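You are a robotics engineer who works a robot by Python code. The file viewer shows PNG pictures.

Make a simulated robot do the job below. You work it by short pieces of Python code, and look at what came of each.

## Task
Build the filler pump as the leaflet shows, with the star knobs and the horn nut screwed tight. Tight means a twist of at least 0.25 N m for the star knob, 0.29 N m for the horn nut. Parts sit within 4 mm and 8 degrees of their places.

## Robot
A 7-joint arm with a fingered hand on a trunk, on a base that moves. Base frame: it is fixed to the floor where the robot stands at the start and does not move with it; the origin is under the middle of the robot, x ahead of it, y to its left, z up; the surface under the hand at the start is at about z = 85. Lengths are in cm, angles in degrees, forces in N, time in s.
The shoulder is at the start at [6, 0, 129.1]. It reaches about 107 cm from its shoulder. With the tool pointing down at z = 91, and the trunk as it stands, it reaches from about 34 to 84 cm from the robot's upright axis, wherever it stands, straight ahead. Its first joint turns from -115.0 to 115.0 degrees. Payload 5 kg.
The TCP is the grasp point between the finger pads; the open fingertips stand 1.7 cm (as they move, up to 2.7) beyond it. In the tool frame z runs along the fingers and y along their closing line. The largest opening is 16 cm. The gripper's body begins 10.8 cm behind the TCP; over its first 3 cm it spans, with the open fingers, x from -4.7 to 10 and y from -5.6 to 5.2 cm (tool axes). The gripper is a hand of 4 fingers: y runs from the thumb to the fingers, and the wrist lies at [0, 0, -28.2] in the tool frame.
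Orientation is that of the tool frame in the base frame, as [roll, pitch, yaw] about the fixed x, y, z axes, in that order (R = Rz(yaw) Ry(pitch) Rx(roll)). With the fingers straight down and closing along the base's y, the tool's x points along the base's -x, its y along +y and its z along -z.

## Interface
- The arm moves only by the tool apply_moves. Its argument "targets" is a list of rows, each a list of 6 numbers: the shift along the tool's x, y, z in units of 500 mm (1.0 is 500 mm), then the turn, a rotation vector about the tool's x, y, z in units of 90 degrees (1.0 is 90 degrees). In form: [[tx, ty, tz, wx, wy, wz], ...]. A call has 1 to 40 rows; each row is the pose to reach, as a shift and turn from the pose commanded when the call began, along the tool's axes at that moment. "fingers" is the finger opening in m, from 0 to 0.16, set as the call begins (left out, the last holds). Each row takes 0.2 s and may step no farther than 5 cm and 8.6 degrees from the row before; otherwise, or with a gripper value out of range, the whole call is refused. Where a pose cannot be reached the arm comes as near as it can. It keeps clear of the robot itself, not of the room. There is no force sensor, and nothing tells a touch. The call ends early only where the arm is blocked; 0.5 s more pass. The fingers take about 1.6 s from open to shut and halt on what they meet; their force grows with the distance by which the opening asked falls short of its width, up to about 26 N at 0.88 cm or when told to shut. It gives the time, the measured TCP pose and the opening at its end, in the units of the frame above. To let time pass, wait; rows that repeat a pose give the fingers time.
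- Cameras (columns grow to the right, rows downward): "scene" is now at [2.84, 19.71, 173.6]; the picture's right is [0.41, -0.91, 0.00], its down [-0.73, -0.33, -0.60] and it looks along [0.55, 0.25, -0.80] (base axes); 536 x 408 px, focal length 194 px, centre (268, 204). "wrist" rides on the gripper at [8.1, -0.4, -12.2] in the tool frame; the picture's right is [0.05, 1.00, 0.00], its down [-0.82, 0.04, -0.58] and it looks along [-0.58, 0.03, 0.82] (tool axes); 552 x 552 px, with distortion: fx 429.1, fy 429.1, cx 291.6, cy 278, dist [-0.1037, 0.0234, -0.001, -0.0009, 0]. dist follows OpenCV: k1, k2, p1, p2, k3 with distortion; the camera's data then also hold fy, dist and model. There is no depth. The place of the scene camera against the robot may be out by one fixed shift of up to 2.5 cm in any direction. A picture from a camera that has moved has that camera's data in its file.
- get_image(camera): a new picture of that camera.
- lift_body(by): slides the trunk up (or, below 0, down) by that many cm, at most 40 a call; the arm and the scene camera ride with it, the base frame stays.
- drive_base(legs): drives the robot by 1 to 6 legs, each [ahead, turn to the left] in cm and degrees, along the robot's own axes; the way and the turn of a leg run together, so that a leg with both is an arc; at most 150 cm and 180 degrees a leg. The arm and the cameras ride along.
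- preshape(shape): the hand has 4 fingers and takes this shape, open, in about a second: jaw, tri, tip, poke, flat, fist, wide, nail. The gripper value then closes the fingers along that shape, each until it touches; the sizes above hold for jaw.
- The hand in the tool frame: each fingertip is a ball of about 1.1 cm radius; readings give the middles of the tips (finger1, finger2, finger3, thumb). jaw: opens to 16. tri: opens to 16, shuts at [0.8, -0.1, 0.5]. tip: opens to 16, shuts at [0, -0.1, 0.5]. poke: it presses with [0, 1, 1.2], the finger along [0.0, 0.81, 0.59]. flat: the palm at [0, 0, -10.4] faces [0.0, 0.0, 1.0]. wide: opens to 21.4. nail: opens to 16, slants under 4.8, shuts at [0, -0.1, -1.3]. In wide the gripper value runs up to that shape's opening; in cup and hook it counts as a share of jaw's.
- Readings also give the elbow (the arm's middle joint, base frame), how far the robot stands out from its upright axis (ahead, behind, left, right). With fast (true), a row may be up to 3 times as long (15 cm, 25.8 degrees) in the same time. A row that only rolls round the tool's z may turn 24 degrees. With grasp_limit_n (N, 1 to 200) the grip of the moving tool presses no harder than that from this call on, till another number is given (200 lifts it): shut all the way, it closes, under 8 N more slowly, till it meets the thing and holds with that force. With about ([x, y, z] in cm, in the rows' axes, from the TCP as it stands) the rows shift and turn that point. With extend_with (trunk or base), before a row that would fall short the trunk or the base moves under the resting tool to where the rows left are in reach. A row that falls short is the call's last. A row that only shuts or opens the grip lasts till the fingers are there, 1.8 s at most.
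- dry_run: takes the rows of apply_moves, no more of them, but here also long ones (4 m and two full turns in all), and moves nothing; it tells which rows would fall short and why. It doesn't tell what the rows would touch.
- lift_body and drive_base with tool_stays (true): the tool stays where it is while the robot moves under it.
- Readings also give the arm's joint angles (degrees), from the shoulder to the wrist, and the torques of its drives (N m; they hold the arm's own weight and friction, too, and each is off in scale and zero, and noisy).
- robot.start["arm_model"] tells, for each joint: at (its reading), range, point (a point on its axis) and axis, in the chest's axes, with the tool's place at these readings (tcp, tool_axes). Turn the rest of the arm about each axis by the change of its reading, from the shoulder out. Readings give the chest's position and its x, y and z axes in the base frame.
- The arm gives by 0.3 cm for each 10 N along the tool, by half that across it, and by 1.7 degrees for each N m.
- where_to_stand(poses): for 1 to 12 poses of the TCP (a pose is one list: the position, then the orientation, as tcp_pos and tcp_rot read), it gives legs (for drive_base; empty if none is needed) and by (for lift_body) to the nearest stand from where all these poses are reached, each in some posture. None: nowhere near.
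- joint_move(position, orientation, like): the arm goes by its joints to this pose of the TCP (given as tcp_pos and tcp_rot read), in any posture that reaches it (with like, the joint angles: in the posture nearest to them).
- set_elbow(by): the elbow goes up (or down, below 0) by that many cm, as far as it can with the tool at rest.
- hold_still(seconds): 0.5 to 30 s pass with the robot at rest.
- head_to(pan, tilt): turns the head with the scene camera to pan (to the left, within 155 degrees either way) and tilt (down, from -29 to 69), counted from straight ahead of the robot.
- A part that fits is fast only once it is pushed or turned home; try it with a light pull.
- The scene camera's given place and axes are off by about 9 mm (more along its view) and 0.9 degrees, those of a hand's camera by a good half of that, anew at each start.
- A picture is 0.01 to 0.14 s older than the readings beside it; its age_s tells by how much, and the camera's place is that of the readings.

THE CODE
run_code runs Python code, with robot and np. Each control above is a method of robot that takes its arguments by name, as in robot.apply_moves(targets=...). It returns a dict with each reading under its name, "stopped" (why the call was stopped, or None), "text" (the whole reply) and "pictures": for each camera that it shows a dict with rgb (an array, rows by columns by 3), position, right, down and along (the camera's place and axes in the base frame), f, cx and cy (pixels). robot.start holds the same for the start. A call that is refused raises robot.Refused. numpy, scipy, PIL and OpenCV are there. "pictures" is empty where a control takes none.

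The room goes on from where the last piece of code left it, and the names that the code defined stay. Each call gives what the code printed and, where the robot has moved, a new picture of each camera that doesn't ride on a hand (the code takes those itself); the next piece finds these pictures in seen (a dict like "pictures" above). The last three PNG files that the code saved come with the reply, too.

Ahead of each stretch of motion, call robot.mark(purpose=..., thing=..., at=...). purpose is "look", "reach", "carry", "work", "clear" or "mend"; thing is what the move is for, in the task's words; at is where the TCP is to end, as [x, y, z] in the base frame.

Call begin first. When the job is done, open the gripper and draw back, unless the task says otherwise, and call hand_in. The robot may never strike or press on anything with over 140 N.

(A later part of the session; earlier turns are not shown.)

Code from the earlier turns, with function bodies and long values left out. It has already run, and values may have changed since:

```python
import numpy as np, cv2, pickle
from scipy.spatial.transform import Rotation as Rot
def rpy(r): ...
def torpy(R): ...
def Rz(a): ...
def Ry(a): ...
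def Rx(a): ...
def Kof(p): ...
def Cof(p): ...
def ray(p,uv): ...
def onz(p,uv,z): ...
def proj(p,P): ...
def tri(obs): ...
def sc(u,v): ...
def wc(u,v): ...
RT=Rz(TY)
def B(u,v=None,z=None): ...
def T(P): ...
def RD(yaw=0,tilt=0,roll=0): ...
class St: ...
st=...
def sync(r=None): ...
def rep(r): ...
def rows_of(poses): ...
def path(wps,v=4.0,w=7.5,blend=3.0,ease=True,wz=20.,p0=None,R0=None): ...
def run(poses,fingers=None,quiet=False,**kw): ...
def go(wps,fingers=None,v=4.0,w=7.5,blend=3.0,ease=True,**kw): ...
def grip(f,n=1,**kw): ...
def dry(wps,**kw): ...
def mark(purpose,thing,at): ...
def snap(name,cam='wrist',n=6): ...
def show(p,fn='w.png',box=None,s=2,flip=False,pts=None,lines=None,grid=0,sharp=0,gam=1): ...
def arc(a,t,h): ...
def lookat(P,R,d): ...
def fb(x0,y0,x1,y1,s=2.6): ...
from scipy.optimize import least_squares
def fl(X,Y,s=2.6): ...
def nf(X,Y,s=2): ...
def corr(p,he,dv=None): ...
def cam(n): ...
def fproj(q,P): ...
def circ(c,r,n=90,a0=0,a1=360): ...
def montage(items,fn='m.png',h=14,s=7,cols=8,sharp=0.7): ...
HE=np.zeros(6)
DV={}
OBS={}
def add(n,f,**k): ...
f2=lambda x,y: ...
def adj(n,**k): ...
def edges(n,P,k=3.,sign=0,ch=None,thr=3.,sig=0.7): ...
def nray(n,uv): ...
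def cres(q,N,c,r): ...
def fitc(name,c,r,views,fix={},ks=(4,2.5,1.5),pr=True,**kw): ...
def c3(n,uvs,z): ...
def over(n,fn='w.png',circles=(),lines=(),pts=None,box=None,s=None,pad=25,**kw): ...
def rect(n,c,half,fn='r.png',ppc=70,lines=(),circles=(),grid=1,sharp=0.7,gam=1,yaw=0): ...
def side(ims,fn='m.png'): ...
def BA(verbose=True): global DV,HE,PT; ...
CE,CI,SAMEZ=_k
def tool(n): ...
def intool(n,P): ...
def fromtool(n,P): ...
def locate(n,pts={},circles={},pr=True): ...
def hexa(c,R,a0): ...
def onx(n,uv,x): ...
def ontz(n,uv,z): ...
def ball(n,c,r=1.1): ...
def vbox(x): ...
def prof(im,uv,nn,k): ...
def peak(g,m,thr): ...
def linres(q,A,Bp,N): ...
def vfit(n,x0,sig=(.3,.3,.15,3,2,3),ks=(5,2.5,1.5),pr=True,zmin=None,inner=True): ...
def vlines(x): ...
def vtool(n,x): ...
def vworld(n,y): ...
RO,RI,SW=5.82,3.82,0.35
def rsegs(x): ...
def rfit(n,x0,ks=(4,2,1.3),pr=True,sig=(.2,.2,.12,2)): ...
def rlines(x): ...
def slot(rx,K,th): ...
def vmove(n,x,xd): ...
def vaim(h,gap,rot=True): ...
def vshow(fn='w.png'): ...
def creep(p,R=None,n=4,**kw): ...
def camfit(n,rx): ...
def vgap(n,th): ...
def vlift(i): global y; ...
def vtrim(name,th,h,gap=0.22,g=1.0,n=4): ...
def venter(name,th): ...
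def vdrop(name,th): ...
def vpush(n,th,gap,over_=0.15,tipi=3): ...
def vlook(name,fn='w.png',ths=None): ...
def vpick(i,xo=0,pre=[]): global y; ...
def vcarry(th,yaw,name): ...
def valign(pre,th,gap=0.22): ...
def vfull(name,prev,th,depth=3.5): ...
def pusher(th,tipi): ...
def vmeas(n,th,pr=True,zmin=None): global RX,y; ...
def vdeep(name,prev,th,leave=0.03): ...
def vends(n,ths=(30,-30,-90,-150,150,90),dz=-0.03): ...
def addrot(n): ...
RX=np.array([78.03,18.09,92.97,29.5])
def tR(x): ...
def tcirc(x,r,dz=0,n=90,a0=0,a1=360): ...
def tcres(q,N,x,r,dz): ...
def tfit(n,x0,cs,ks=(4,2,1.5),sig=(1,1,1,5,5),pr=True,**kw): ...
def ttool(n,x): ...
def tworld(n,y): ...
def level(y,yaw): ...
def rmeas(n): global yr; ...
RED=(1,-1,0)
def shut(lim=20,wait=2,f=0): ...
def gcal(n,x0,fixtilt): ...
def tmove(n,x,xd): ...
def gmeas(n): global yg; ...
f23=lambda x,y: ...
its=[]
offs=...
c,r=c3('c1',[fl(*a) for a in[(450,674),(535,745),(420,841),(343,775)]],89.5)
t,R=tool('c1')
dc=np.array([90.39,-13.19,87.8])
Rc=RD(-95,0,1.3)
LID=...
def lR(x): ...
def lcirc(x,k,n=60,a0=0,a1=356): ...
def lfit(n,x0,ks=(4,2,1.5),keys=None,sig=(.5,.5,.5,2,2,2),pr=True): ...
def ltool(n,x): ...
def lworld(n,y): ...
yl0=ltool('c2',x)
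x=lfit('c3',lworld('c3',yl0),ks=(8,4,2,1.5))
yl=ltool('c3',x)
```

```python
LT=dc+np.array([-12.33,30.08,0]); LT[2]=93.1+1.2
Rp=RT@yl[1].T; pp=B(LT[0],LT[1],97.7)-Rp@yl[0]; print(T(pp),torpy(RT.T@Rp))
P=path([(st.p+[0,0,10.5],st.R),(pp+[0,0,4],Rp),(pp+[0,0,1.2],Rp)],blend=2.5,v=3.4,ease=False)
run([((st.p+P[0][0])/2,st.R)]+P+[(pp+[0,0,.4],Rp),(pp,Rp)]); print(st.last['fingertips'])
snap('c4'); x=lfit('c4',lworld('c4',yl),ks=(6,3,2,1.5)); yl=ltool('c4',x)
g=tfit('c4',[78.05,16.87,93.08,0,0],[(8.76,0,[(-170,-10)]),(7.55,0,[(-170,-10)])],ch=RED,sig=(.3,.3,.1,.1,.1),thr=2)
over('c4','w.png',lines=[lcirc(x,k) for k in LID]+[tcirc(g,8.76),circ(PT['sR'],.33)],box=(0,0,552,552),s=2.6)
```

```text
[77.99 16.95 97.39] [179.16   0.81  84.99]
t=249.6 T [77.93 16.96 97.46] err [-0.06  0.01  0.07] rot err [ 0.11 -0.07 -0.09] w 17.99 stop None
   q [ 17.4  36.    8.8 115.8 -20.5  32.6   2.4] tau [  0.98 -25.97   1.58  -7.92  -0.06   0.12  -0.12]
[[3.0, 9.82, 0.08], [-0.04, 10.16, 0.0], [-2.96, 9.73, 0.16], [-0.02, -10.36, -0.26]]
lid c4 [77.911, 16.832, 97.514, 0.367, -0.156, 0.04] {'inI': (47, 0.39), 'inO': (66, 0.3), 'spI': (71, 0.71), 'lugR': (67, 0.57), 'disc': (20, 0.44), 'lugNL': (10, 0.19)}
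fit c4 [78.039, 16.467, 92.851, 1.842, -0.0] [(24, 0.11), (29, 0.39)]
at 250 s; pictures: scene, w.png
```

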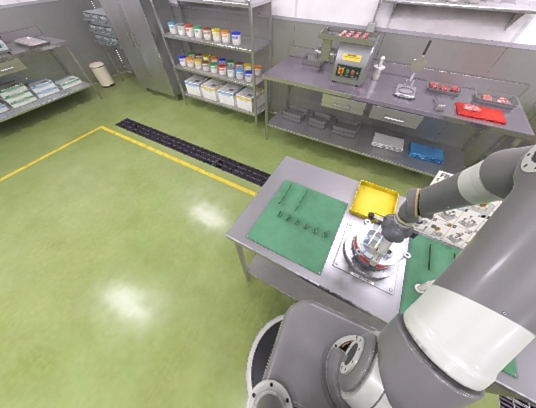

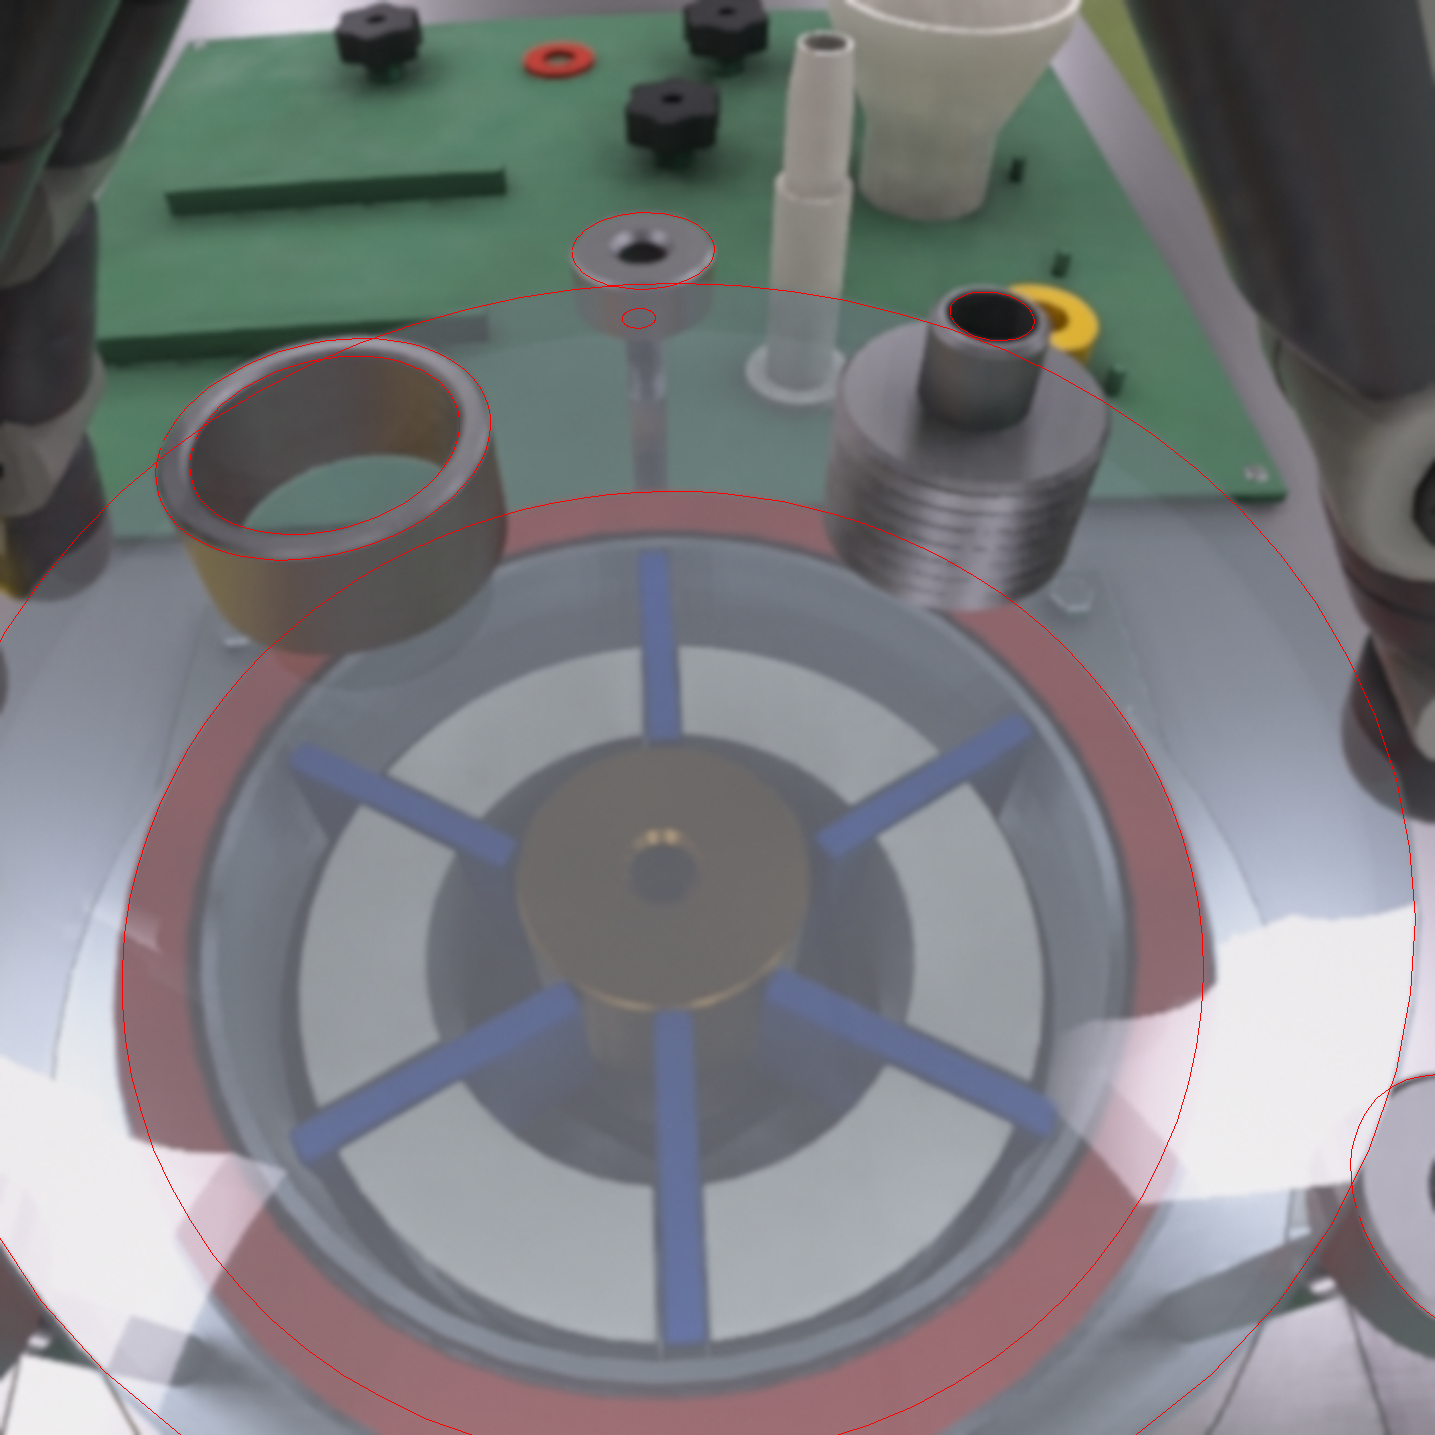

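```python
import inspect,os,glob
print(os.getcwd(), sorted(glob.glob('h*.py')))
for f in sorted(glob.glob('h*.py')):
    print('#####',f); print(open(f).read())
```

```text
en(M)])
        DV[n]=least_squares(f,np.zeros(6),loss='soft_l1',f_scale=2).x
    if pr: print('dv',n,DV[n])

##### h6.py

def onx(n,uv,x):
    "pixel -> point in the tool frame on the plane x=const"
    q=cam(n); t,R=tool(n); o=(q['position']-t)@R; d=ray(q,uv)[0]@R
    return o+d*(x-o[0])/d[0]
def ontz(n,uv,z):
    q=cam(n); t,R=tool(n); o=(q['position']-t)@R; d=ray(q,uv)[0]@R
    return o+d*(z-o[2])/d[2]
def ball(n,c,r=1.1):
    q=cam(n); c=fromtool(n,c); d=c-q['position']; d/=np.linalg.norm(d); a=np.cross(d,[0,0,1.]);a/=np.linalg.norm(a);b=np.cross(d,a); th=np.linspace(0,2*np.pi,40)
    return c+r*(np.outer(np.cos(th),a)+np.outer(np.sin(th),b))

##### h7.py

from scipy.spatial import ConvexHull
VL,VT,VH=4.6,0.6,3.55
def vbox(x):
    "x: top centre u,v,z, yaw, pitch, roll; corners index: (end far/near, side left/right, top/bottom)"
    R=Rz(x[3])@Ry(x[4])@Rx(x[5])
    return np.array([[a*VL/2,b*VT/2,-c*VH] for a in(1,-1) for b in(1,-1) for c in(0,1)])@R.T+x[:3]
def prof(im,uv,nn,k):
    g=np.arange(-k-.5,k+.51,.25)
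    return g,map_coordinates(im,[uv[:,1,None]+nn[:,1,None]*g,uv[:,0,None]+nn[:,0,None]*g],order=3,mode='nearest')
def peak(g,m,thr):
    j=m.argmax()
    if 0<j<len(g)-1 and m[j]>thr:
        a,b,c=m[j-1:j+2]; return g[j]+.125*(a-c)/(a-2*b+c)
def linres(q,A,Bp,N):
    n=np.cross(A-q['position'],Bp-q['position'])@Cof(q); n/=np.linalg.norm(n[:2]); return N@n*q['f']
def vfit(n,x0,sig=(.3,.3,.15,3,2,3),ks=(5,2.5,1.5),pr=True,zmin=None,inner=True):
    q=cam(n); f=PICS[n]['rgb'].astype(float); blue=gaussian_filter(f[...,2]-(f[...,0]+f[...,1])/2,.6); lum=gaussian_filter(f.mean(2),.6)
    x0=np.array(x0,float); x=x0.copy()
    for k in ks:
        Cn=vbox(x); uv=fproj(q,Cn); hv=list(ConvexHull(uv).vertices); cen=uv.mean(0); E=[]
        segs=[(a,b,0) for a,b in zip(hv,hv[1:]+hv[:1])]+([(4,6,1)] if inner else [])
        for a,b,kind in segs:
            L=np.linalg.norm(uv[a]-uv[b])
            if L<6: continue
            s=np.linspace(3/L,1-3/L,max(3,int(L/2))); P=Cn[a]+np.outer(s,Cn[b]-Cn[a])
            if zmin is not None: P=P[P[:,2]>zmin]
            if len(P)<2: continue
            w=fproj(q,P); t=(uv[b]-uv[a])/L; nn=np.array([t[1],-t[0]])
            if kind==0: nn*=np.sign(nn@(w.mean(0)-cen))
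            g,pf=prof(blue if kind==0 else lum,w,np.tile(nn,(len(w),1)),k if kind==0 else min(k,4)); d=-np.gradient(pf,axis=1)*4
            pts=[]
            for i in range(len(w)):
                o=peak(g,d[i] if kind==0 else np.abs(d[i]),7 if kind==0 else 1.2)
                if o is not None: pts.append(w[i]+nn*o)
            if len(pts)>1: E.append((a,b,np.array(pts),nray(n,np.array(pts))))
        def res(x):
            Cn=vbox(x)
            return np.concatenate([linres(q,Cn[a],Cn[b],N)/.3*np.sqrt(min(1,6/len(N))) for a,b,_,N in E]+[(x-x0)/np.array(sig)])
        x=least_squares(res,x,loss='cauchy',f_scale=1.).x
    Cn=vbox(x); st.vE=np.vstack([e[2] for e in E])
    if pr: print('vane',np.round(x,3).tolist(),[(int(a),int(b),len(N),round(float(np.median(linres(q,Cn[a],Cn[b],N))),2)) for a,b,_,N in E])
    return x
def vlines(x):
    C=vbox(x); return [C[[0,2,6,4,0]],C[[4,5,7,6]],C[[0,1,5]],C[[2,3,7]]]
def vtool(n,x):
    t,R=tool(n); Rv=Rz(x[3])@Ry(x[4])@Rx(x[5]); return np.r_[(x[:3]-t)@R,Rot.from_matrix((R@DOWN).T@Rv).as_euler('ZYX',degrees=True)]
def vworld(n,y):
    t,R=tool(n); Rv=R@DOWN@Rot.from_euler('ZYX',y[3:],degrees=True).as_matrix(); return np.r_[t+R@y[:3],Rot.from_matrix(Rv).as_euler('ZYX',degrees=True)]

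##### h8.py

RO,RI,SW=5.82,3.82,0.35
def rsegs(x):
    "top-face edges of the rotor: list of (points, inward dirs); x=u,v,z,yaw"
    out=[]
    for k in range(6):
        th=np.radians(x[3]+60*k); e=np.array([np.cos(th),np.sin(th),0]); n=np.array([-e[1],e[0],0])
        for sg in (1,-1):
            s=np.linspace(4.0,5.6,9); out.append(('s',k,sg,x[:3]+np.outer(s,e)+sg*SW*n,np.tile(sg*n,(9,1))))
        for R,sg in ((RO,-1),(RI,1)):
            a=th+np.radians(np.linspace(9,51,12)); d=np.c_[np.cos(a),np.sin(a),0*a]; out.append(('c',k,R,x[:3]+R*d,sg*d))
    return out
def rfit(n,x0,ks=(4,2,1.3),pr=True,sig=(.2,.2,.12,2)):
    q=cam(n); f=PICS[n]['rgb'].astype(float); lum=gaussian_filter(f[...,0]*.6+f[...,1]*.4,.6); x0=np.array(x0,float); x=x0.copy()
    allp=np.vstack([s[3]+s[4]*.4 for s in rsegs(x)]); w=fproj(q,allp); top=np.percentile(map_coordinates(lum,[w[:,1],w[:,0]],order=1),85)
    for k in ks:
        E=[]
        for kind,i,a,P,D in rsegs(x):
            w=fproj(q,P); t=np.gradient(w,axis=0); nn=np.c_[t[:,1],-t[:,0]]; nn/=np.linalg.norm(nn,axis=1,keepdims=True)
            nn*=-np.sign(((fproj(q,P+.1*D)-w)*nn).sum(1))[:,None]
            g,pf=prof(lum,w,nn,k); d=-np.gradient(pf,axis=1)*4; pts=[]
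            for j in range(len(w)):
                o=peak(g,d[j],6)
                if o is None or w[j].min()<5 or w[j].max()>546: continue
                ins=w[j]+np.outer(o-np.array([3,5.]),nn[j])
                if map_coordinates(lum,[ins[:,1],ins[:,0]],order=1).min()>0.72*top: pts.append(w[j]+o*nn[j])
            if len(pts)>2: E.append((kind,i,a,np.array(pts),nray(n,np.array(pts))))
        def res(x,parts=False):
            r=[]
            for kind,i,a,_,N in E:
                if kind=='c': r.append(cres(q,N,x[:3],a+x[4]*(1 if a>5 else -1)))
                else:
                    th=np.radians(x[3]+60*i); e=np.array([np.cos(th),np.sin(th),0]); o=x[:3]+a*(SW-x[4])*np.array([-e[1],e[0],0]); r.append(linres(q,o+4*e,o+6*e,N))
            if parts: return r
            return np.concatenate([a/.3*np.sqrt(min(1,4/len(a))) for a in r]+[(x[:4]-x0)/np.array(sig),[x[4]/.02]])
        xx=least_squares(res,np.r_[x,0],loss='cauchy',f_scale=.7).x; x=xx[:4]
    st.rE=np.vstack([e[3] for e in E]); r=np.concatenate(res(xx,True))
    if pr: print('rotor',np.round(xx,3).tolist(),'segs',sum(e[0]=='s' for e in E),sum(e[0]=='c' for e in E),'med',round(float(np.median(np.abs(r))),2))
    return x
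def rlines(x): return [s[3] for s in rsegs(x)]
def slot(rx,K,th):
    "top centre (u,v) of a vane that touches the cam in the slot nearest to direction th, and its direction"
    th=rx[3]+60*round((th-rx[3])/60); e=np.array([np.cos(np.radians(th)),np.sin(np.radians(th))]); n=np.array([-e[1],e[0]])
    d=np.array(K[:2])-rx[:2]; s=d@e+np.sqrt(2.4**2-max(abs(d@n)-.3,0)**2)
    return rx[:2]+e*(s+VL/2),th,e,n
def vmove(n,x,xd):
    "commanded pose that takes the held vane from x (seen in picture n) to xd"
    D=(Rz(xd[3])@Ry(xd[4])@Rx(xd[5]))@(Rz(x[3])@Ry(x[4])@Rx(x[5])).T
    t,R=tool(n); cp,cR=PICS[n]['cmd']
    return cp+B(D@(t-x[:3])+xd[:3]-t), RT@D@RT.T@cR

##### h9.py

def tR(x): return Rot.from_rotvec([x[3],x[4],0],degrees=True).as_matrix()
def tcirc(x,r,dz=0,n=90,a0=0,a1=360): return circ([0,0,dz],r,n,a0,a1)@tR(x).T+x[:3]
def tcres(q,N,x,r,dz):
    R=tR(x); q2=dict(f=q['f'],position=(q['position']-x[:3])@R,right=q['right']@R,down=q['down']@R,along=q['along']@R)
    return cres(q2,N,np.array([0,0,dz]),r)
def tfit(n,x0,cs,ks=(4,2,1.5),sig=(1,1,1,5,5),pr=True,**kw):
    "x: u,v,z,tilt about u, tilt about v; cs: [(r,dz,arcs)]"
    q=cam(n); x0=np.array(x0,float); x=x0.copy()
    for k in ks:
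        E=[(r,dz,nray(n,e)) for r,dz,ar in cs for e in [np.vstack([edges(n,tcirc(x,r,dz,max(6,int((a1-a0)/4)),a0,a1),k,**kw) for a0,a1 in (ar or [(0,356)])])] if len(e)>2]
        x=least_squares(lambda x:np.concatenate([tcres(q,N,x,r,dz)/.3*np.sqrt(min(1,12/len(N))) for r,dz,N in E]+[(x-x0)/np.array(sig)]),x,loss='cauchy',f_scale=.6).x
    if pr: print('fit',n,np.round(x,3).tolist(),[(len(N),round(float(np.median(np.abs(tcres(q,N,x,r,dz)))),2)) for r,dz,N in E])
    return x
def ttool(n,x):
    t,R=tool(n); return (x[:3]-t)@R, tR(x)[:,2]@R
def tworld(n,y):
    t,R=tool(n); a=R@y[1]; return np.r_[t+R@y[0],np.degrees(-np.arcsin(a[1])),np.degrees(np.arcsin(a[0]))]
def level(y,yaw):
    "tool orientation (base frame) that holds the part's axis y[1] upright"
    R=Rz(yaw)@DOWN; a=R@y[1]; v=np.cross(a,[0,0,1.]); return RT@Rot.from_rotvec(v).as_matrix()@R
at 250 s; pictures: none, as the robot has not moved
```

```python
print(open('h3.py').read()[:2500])
print(x, yl, T(st.p))
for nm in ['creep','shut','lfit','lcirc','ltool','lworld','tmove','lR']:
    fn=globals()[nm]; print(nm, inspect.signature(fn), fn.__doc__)
x=lfit('c4')
show('c4','w.png',flip=True,s=2.6,sharp=.7)
```

```text
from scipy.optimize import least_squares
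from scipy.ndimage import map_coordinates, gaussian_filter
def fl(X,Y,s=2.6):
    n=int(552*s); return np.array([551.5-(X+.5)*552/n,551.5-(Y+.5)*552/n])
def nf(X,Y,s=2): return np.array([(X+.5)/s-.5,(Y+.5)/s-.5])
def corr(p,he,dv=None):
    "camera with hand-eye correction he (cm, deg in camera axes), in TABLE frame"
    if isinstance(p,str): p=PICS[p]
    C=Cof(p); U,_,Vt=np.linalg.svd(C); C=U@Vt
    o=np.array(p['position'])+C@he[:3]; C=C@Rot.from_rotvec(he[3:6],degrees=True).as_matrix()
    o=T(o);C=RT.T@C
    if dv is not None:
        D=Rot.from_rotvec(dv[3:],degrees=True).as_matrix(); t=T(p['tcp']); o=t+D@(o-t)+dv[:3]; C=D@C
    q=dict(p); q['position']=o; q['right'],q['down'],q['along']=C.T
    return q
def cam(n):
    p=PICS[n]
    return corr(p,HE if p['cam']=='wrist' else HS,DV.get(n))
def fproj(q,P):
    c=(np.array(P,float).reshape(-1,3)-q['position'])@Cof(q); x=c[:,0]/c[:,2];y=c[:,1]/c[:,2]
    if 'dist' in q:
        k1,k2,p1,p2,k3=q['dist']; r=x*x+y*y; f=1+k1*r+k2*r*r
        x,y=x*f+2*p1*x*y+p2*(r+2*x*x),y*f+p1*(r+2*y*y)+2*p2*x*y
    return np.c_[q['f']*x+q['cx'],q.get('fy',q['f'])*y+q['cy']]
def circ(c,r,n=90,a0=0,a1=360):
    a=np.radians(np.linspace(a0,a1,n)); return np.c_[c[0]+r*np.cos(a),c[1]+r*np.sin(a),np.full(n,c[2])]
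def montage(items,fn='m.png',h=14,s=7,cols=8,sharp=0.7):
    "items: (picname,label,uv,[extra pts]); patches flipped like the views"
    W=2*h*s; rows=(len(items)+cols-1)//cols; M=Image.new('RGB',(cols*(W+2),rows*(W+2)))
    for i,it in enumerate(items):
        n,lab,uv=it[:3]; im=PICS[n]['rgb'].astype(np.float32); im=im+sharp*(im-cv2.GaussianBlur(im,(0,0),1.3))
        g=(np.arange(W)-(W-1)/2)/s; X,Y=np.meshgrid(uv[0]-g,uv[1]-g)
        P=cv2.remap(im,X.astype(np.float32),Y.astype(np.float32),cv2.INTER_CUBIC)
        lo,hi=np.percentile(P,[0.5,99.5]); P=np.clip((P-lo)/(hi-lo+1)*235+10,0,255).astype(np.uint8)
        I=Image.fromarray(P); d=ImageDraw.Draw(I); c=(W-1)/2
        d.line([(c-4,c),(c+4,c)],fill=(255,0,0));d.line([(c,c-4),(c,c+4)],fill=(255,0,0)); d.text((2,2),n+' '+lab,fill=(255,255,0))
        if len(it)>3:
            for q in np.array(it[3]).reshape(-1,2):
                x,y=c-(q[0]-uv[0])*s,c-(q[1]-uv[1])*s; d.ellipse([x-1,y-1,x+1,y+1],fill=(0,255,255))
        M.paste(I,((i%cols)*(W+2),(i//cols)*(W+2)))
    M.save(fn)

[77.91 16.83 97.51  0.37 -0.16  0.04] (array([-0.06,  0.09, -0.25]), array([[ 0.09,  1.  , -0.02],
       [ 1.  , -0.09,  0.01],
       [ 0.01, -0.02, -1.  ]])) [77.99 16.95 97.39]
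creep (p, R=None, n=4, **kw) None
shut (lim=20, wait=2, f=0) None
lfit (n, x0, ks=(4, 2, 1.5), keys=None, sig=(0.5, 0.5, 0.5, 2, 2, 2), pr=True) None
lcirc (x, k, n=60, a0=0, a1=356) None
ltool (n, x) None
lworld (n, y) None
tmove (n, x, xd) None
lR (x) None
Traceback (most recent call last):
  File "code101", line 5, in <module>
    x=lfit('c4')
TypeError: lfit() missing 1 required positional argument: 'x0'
at 250 s; pictures: none, as the robot has not moved
```

```python
x=lfit('c4',x)
def stud(k,z0=93.1):
    p=PT[k]; return [circ([p[0],p[1],p[2]],.38,30),circ([p[0],p[1],z0],.42,30)]
L=[lcirc(x,k) for k in LID]+sum([stud(k) for k in ('sR','sFL','sNL')],[])+rlines(np.array(RX))
over('c4','w.png',lines=L,box=(0,0,552,552),s=2.6,sharp=.7,pts=[PT[k] for k in ('horn','mRfr','mRfl','bFR','bFL','bNL')])
show('c4','w2.png',flip=True,s=2.6,sharp=.7)
```

```text
lid c4 [77.911, 16.832, 97.515, 0.367, -0.147, 0.037] {'inI': (47, 0.39), 'inO': (66, 0.3), 'spI': (71, 0.71), 'lugR': (67, 0.57), 'disc': (20, 0.44), 'lugNL': (10, 0.19)}
at 250 s; pictures: w.png, w2.png
```

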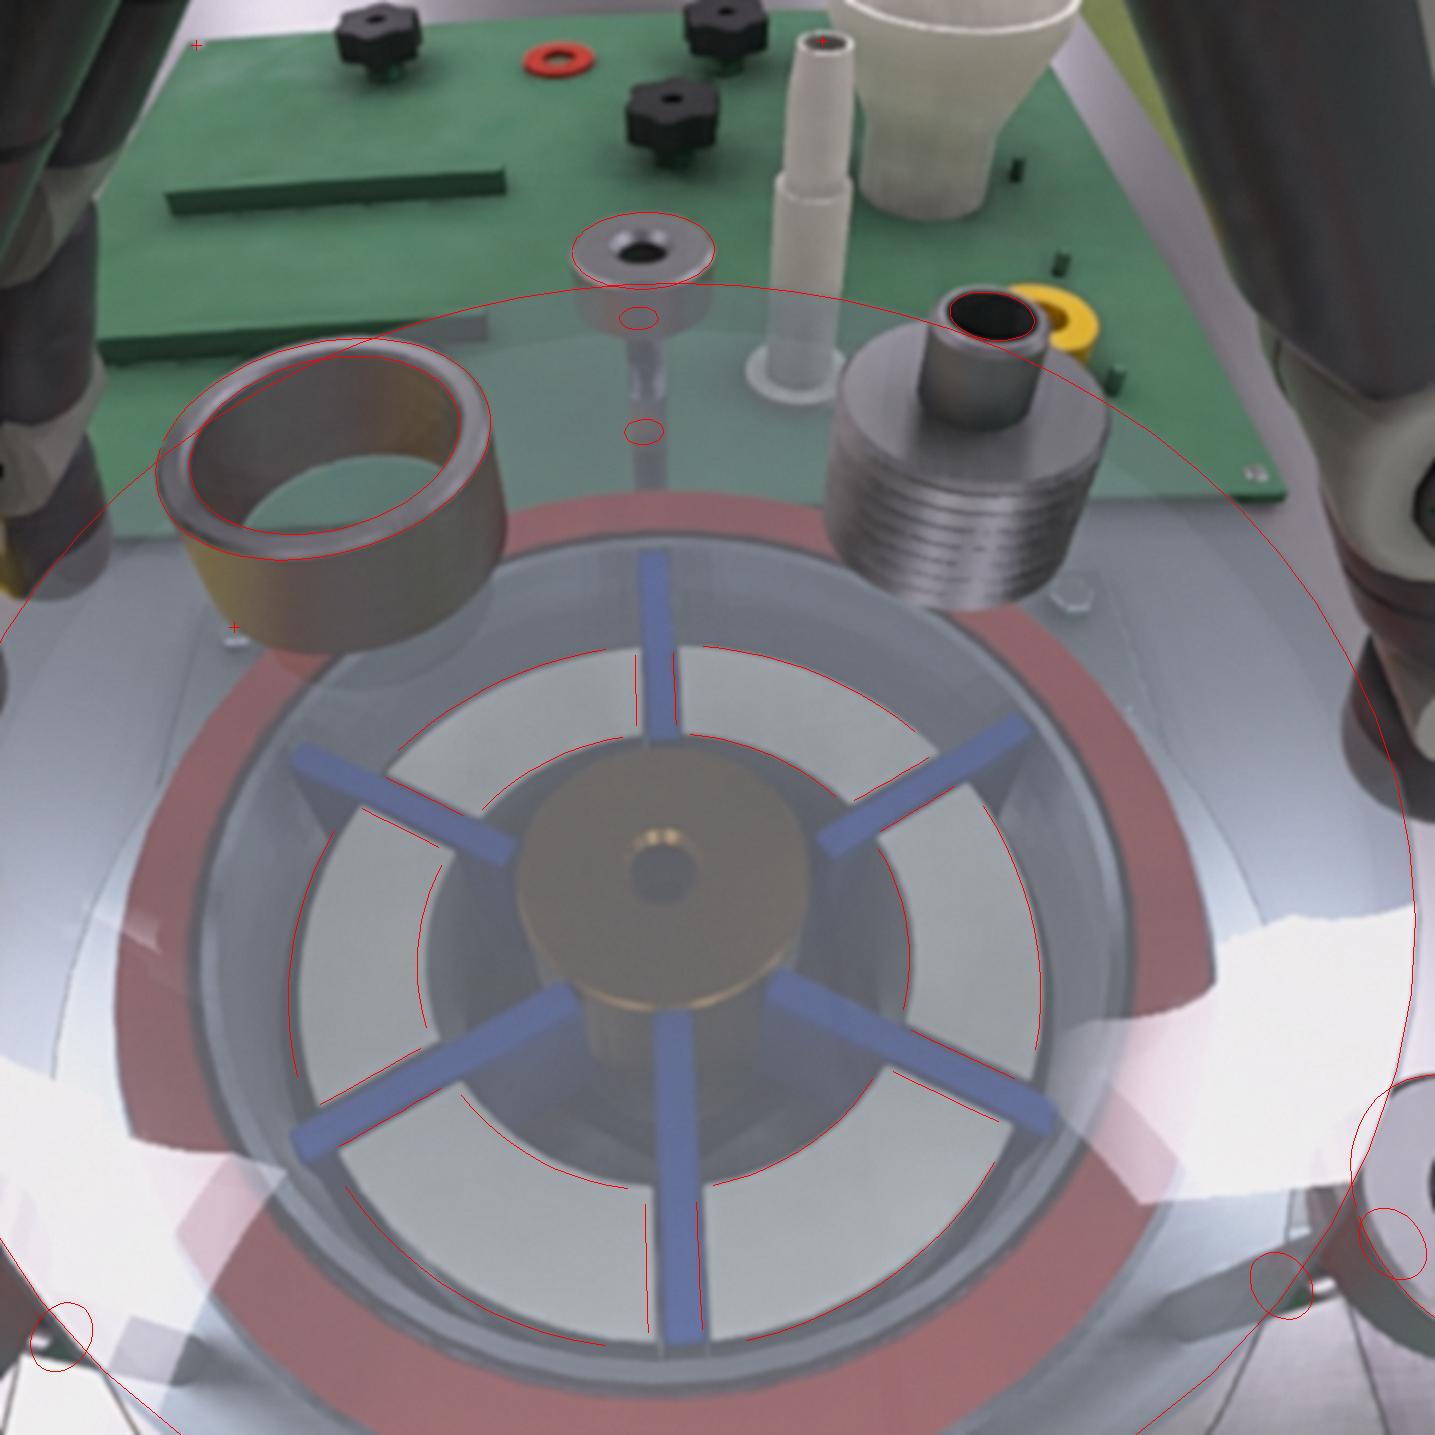

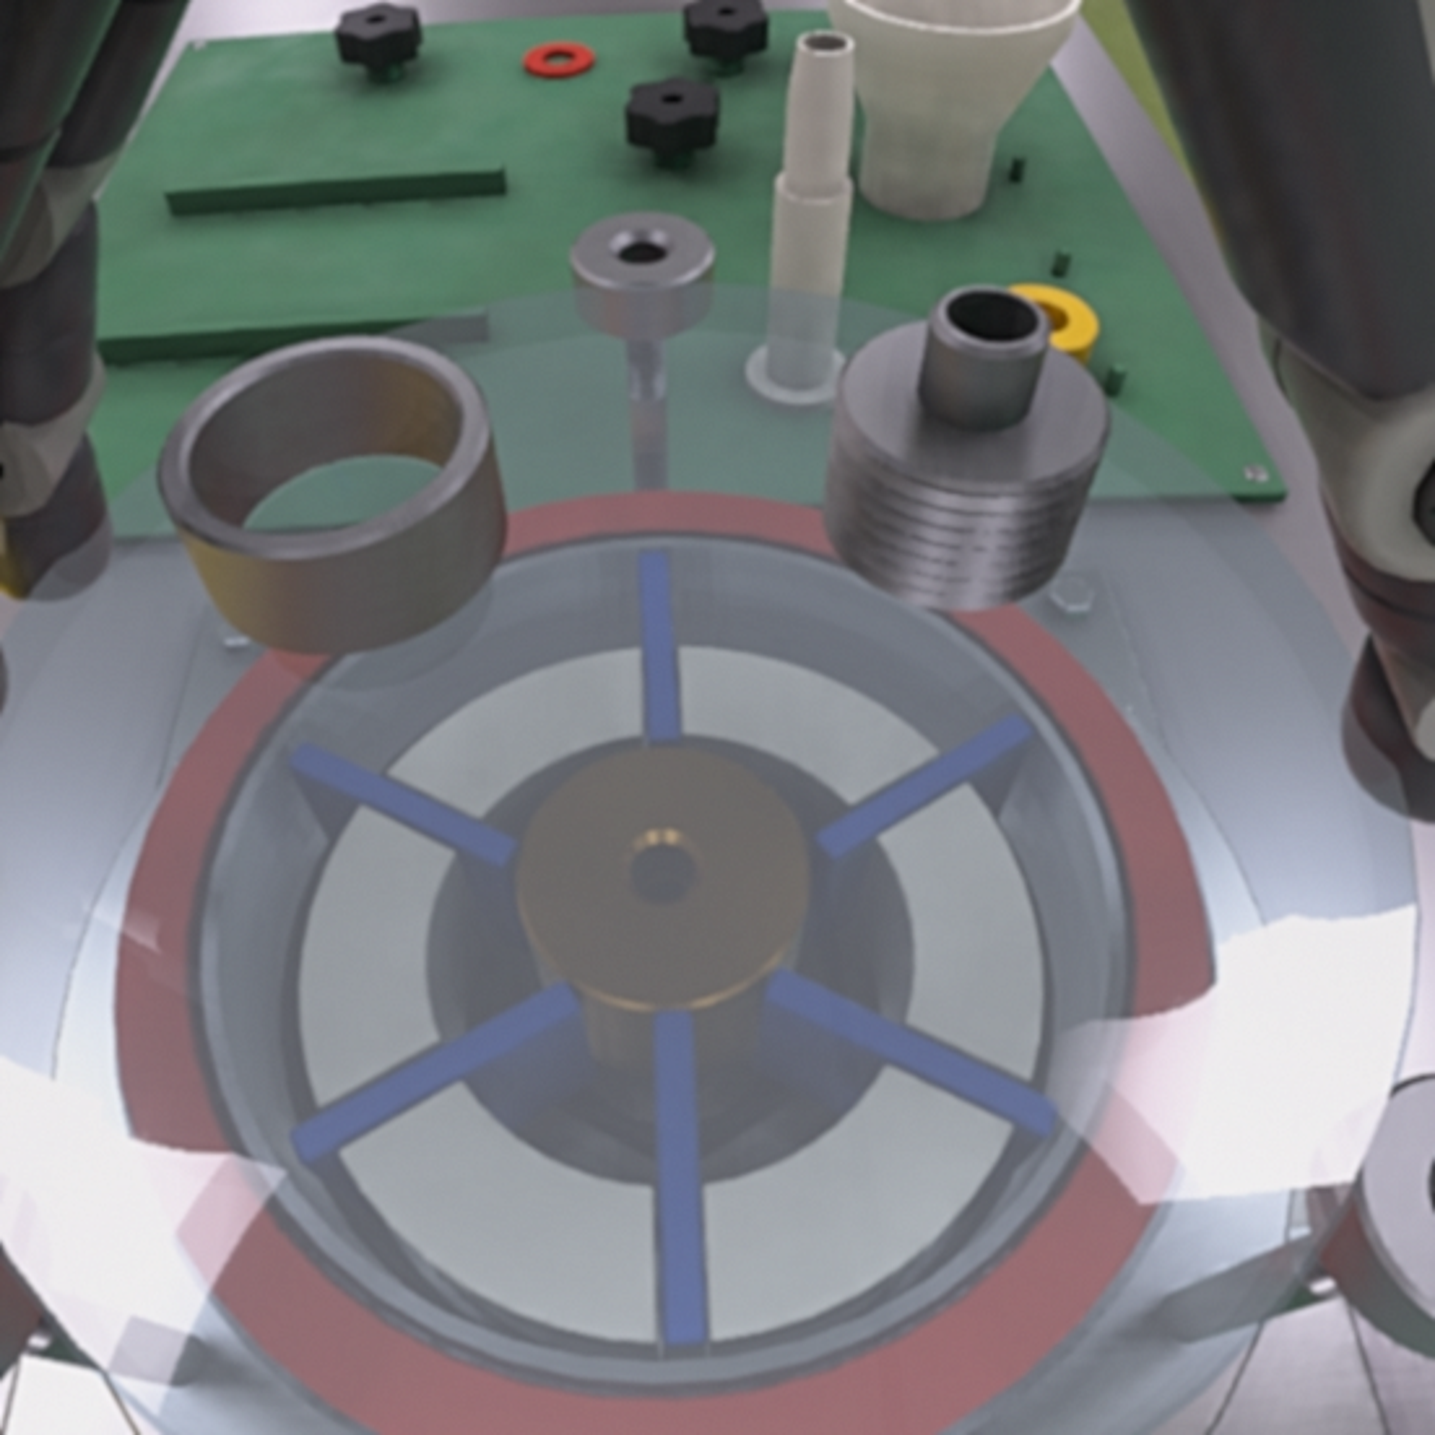

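```python
print(RX)
rx=rfit('c4',RX)
def locrot(n,pts={},pr=True):
    "picture pose from the rotor edges plus known points"
    DV.pop(n,None)
    rfit(n,RX,pr=False); E=st.rE; N=nray(n,E); q=cam(n)
    rx=rfit(n,RX,pr=False)
    # assign each edge point to its nearest rotor edge
    X=onz(q,E,rx[2]); d=X[:,:2]-rx[:2]; rr=np.linalg.norm(d,axis=1); an=np.degrees(np.arctan2(d[:,1],d[:,0]))
    k=np.round((an-rx[3])/60); lat=rr*np.sin(np.radians(an-rx[3]-60*k))
    kind=np.argmin(np.c_[abs(rr-RO),abs(rr-RI),abs(abs(lat)-SW)],1)
    def f(dv):
        q=corr(n,HE,dv); r=[cres(q,N[kind==0],np.array(RX[:3]),RO),cres(q,N[kind==1],np.array(RX[:3]),RI)]
        for kk in np.unique(k):
            for sg in(1,-1):
                m=(kind==2)&(k==kk)&(np.sign(lat)==sg)
                if m.sum():
                    th=np.radians(RX[3]+60*kk); e=np.array([np.cos(th),np.sin(th),0]); o=np.array(RX[:3])+sg*SW*np.array([-e[1],e[0],0]); r.append(linres(q,o+4*e,o+6*e,N[m]))
        r=np.concatenate(r)
        return np.concatenate([dv/np.r_[[.08]*3,[.08]*3],r/.3*np.sqrt(40/len(r))]+[(fproj(q,PT[a])[0]-uv)/.4 for a,uv in pts.items()])
    DV[n]=least_squares(f,np.zeros(6),loss='soft_l1',f_scale=1.5).x
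    if pr: print('dv',n,np.round(DV[n],3))
locrot('c4',{'horn':fl(825,42),'mRfr':fl(198,44)})
x=lfit('c4',x)
L=[lcirc(x,k) for k in LID]+sum([stud(k) for k in ('sR','sFL','sNL')],[])+rlines(np.array(RX))
over('c4','w.png',lines=L,box=(0,0,552,552),s=2.6,sharp=.7,pts=[PT[k] for k in ('horn','mRfr','mRfl','bFR','bFL','bNL')])
```

```text
[78.03 18.09 92.97 29.5 ]
rotor [77.92, 18.012, 92.814, 29.5, -0.006] segs 12 12 med 0.07
dv c4 [ 0.11  0.07  0.16  0.13 -0.01 -0.01]
lid c4 [78.002, 16.923, 97.685, 0.457, -0.294, 0.003] {'inI': (49, 0.44), 'inO': (65, 0.34), 'spI': (63, 0.53), 'lugR': (64, 0.47), 'disc': (21, 0.87), 'lugNL': (10, 0.07)}
at 250 s; pictures: w.png
```

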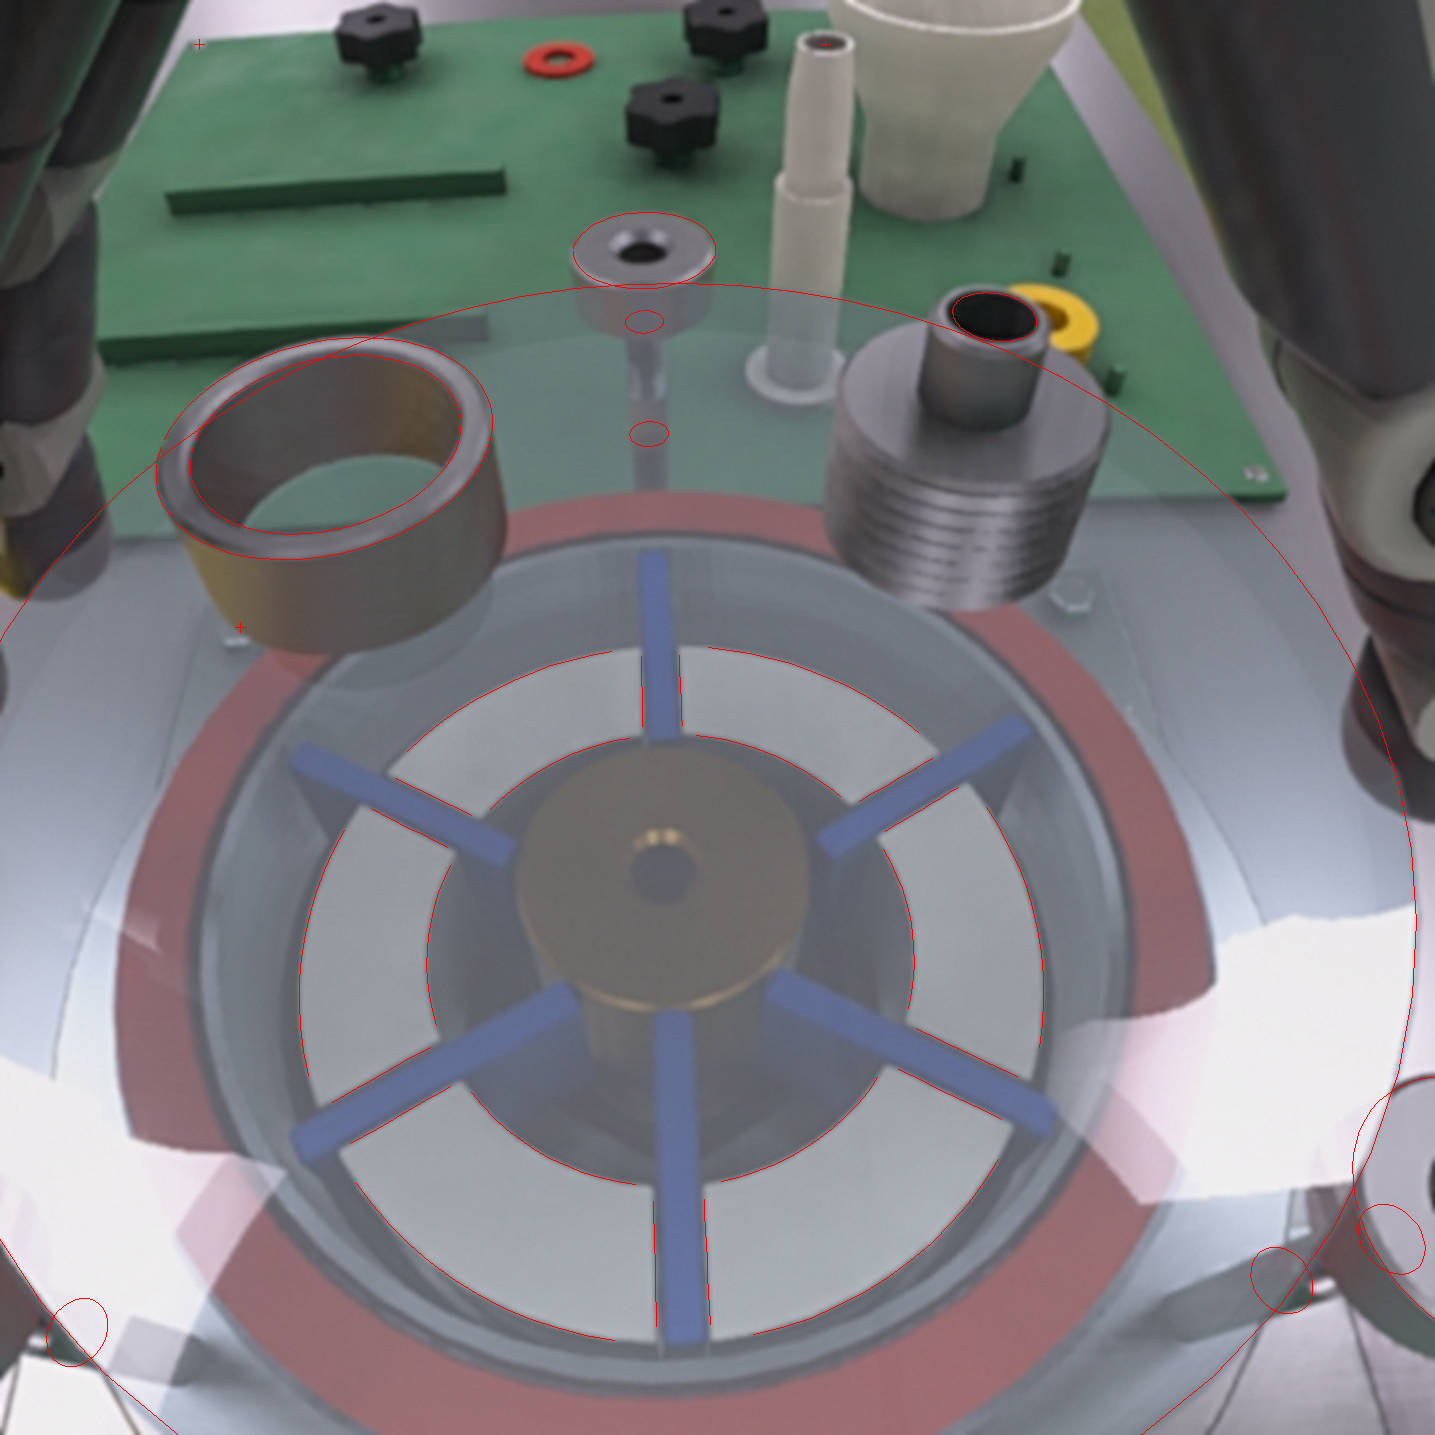

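```python
p0=T(st.p).copy()
mark('carry','cover',B(p0+[.05,-.03,-3.4]))
r=creep(B(p0+[.05,-.03,-1.5]),n=8)
snap('c5'); locrot('c5'); x=lfit('c5',lworld('c5',ltool('c4',x)))
show('c5','w.png',flip=True,s=2.6,sharp=.7)
```

```text
t=251.5 T [78.17 16.86 95.92] err [ 0.14 -0.05  0.03] rot err [ 0.1  -0.17 -0.09] w 17.98 stop None
   q [ 16.9  37.9   8.2 115.4 -20.4  30.8   3.2] tau [  0.43 -24.77  -0.03  -8.34  -0.06  -0.24  -0.01]
dv c5 [ 0.05  0.04  0.02 -0.   -0.03  0.09]
lid c5 [78.108, 16.898, 96.224, 0.025, -0.215, 0.035] {'inI': (45, 0.37), 'inO': (66, 0.31), 'spI': (71, 0.73), 'lugR': (65, 0.46), 'disc': (24, 0.33), 'lugNL': (10, 0.17)}
at 251 s; pictures: scene, w.png
```

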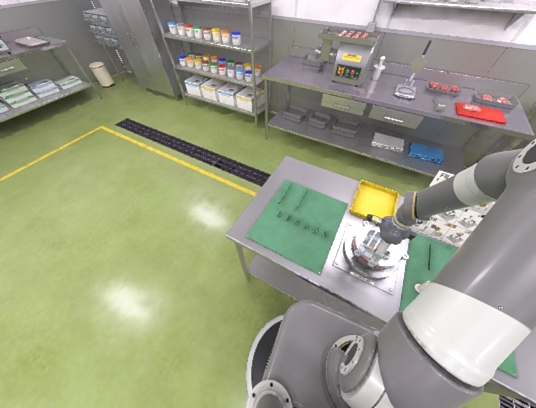

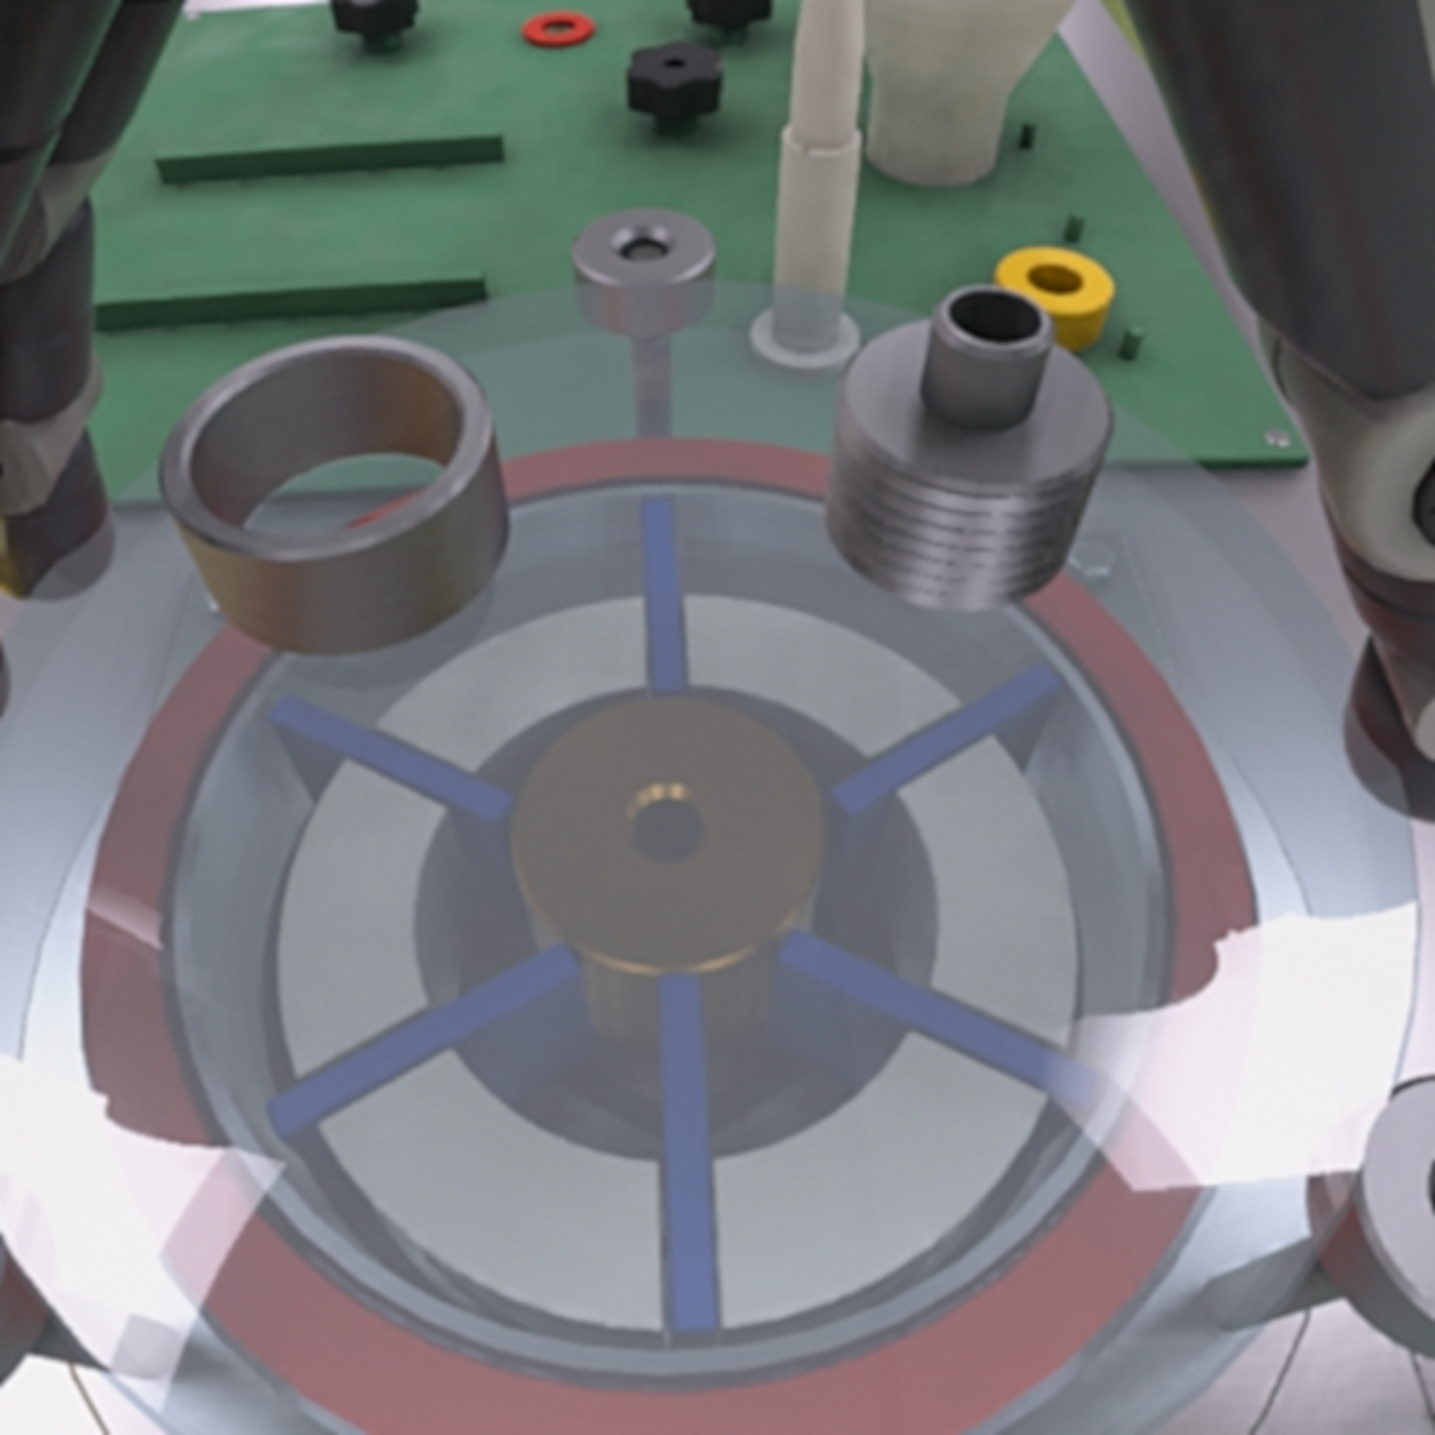

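```python
p1=T(st.p).copy()
r=creep(B(p1+[-.03,0,-2.1]),n=7)
snap('c6'); locrot('c6'); x=lfit('c6',lworld('c6',ltool('c5',x)))
show('c6','w.png',flip=True,s=2.6,sharp=.7)
```

```text
t=253.0 T [77.97 16.77 93.91] err [-0.04 -0.15  0.12] rot err [ 0.1  -0.17 -0.09] w 17.98 stop None
   q [ 16.3  40.4   7.4 115.1 -20.2  28.1   4.4] tau [  0.57 -24.39   1.09  -8.12  -0.11  -0.15  -0.18]
dv c6 [0.05 0.09 0.02 0.   0.02 0.1 ]
lid c6 [78.004, 16.876, 94.221, -0.02, -0.401, 0.052] {'inI': (46, 0.37), 'inO': (71, 0.28), 'spI': (71, 0.56), 'lugR': (62, 0.58), 'disc': (21, 0.27), 'lugNL': (10, 0.14)}
at 253 s; pictures: scene, w.png
```

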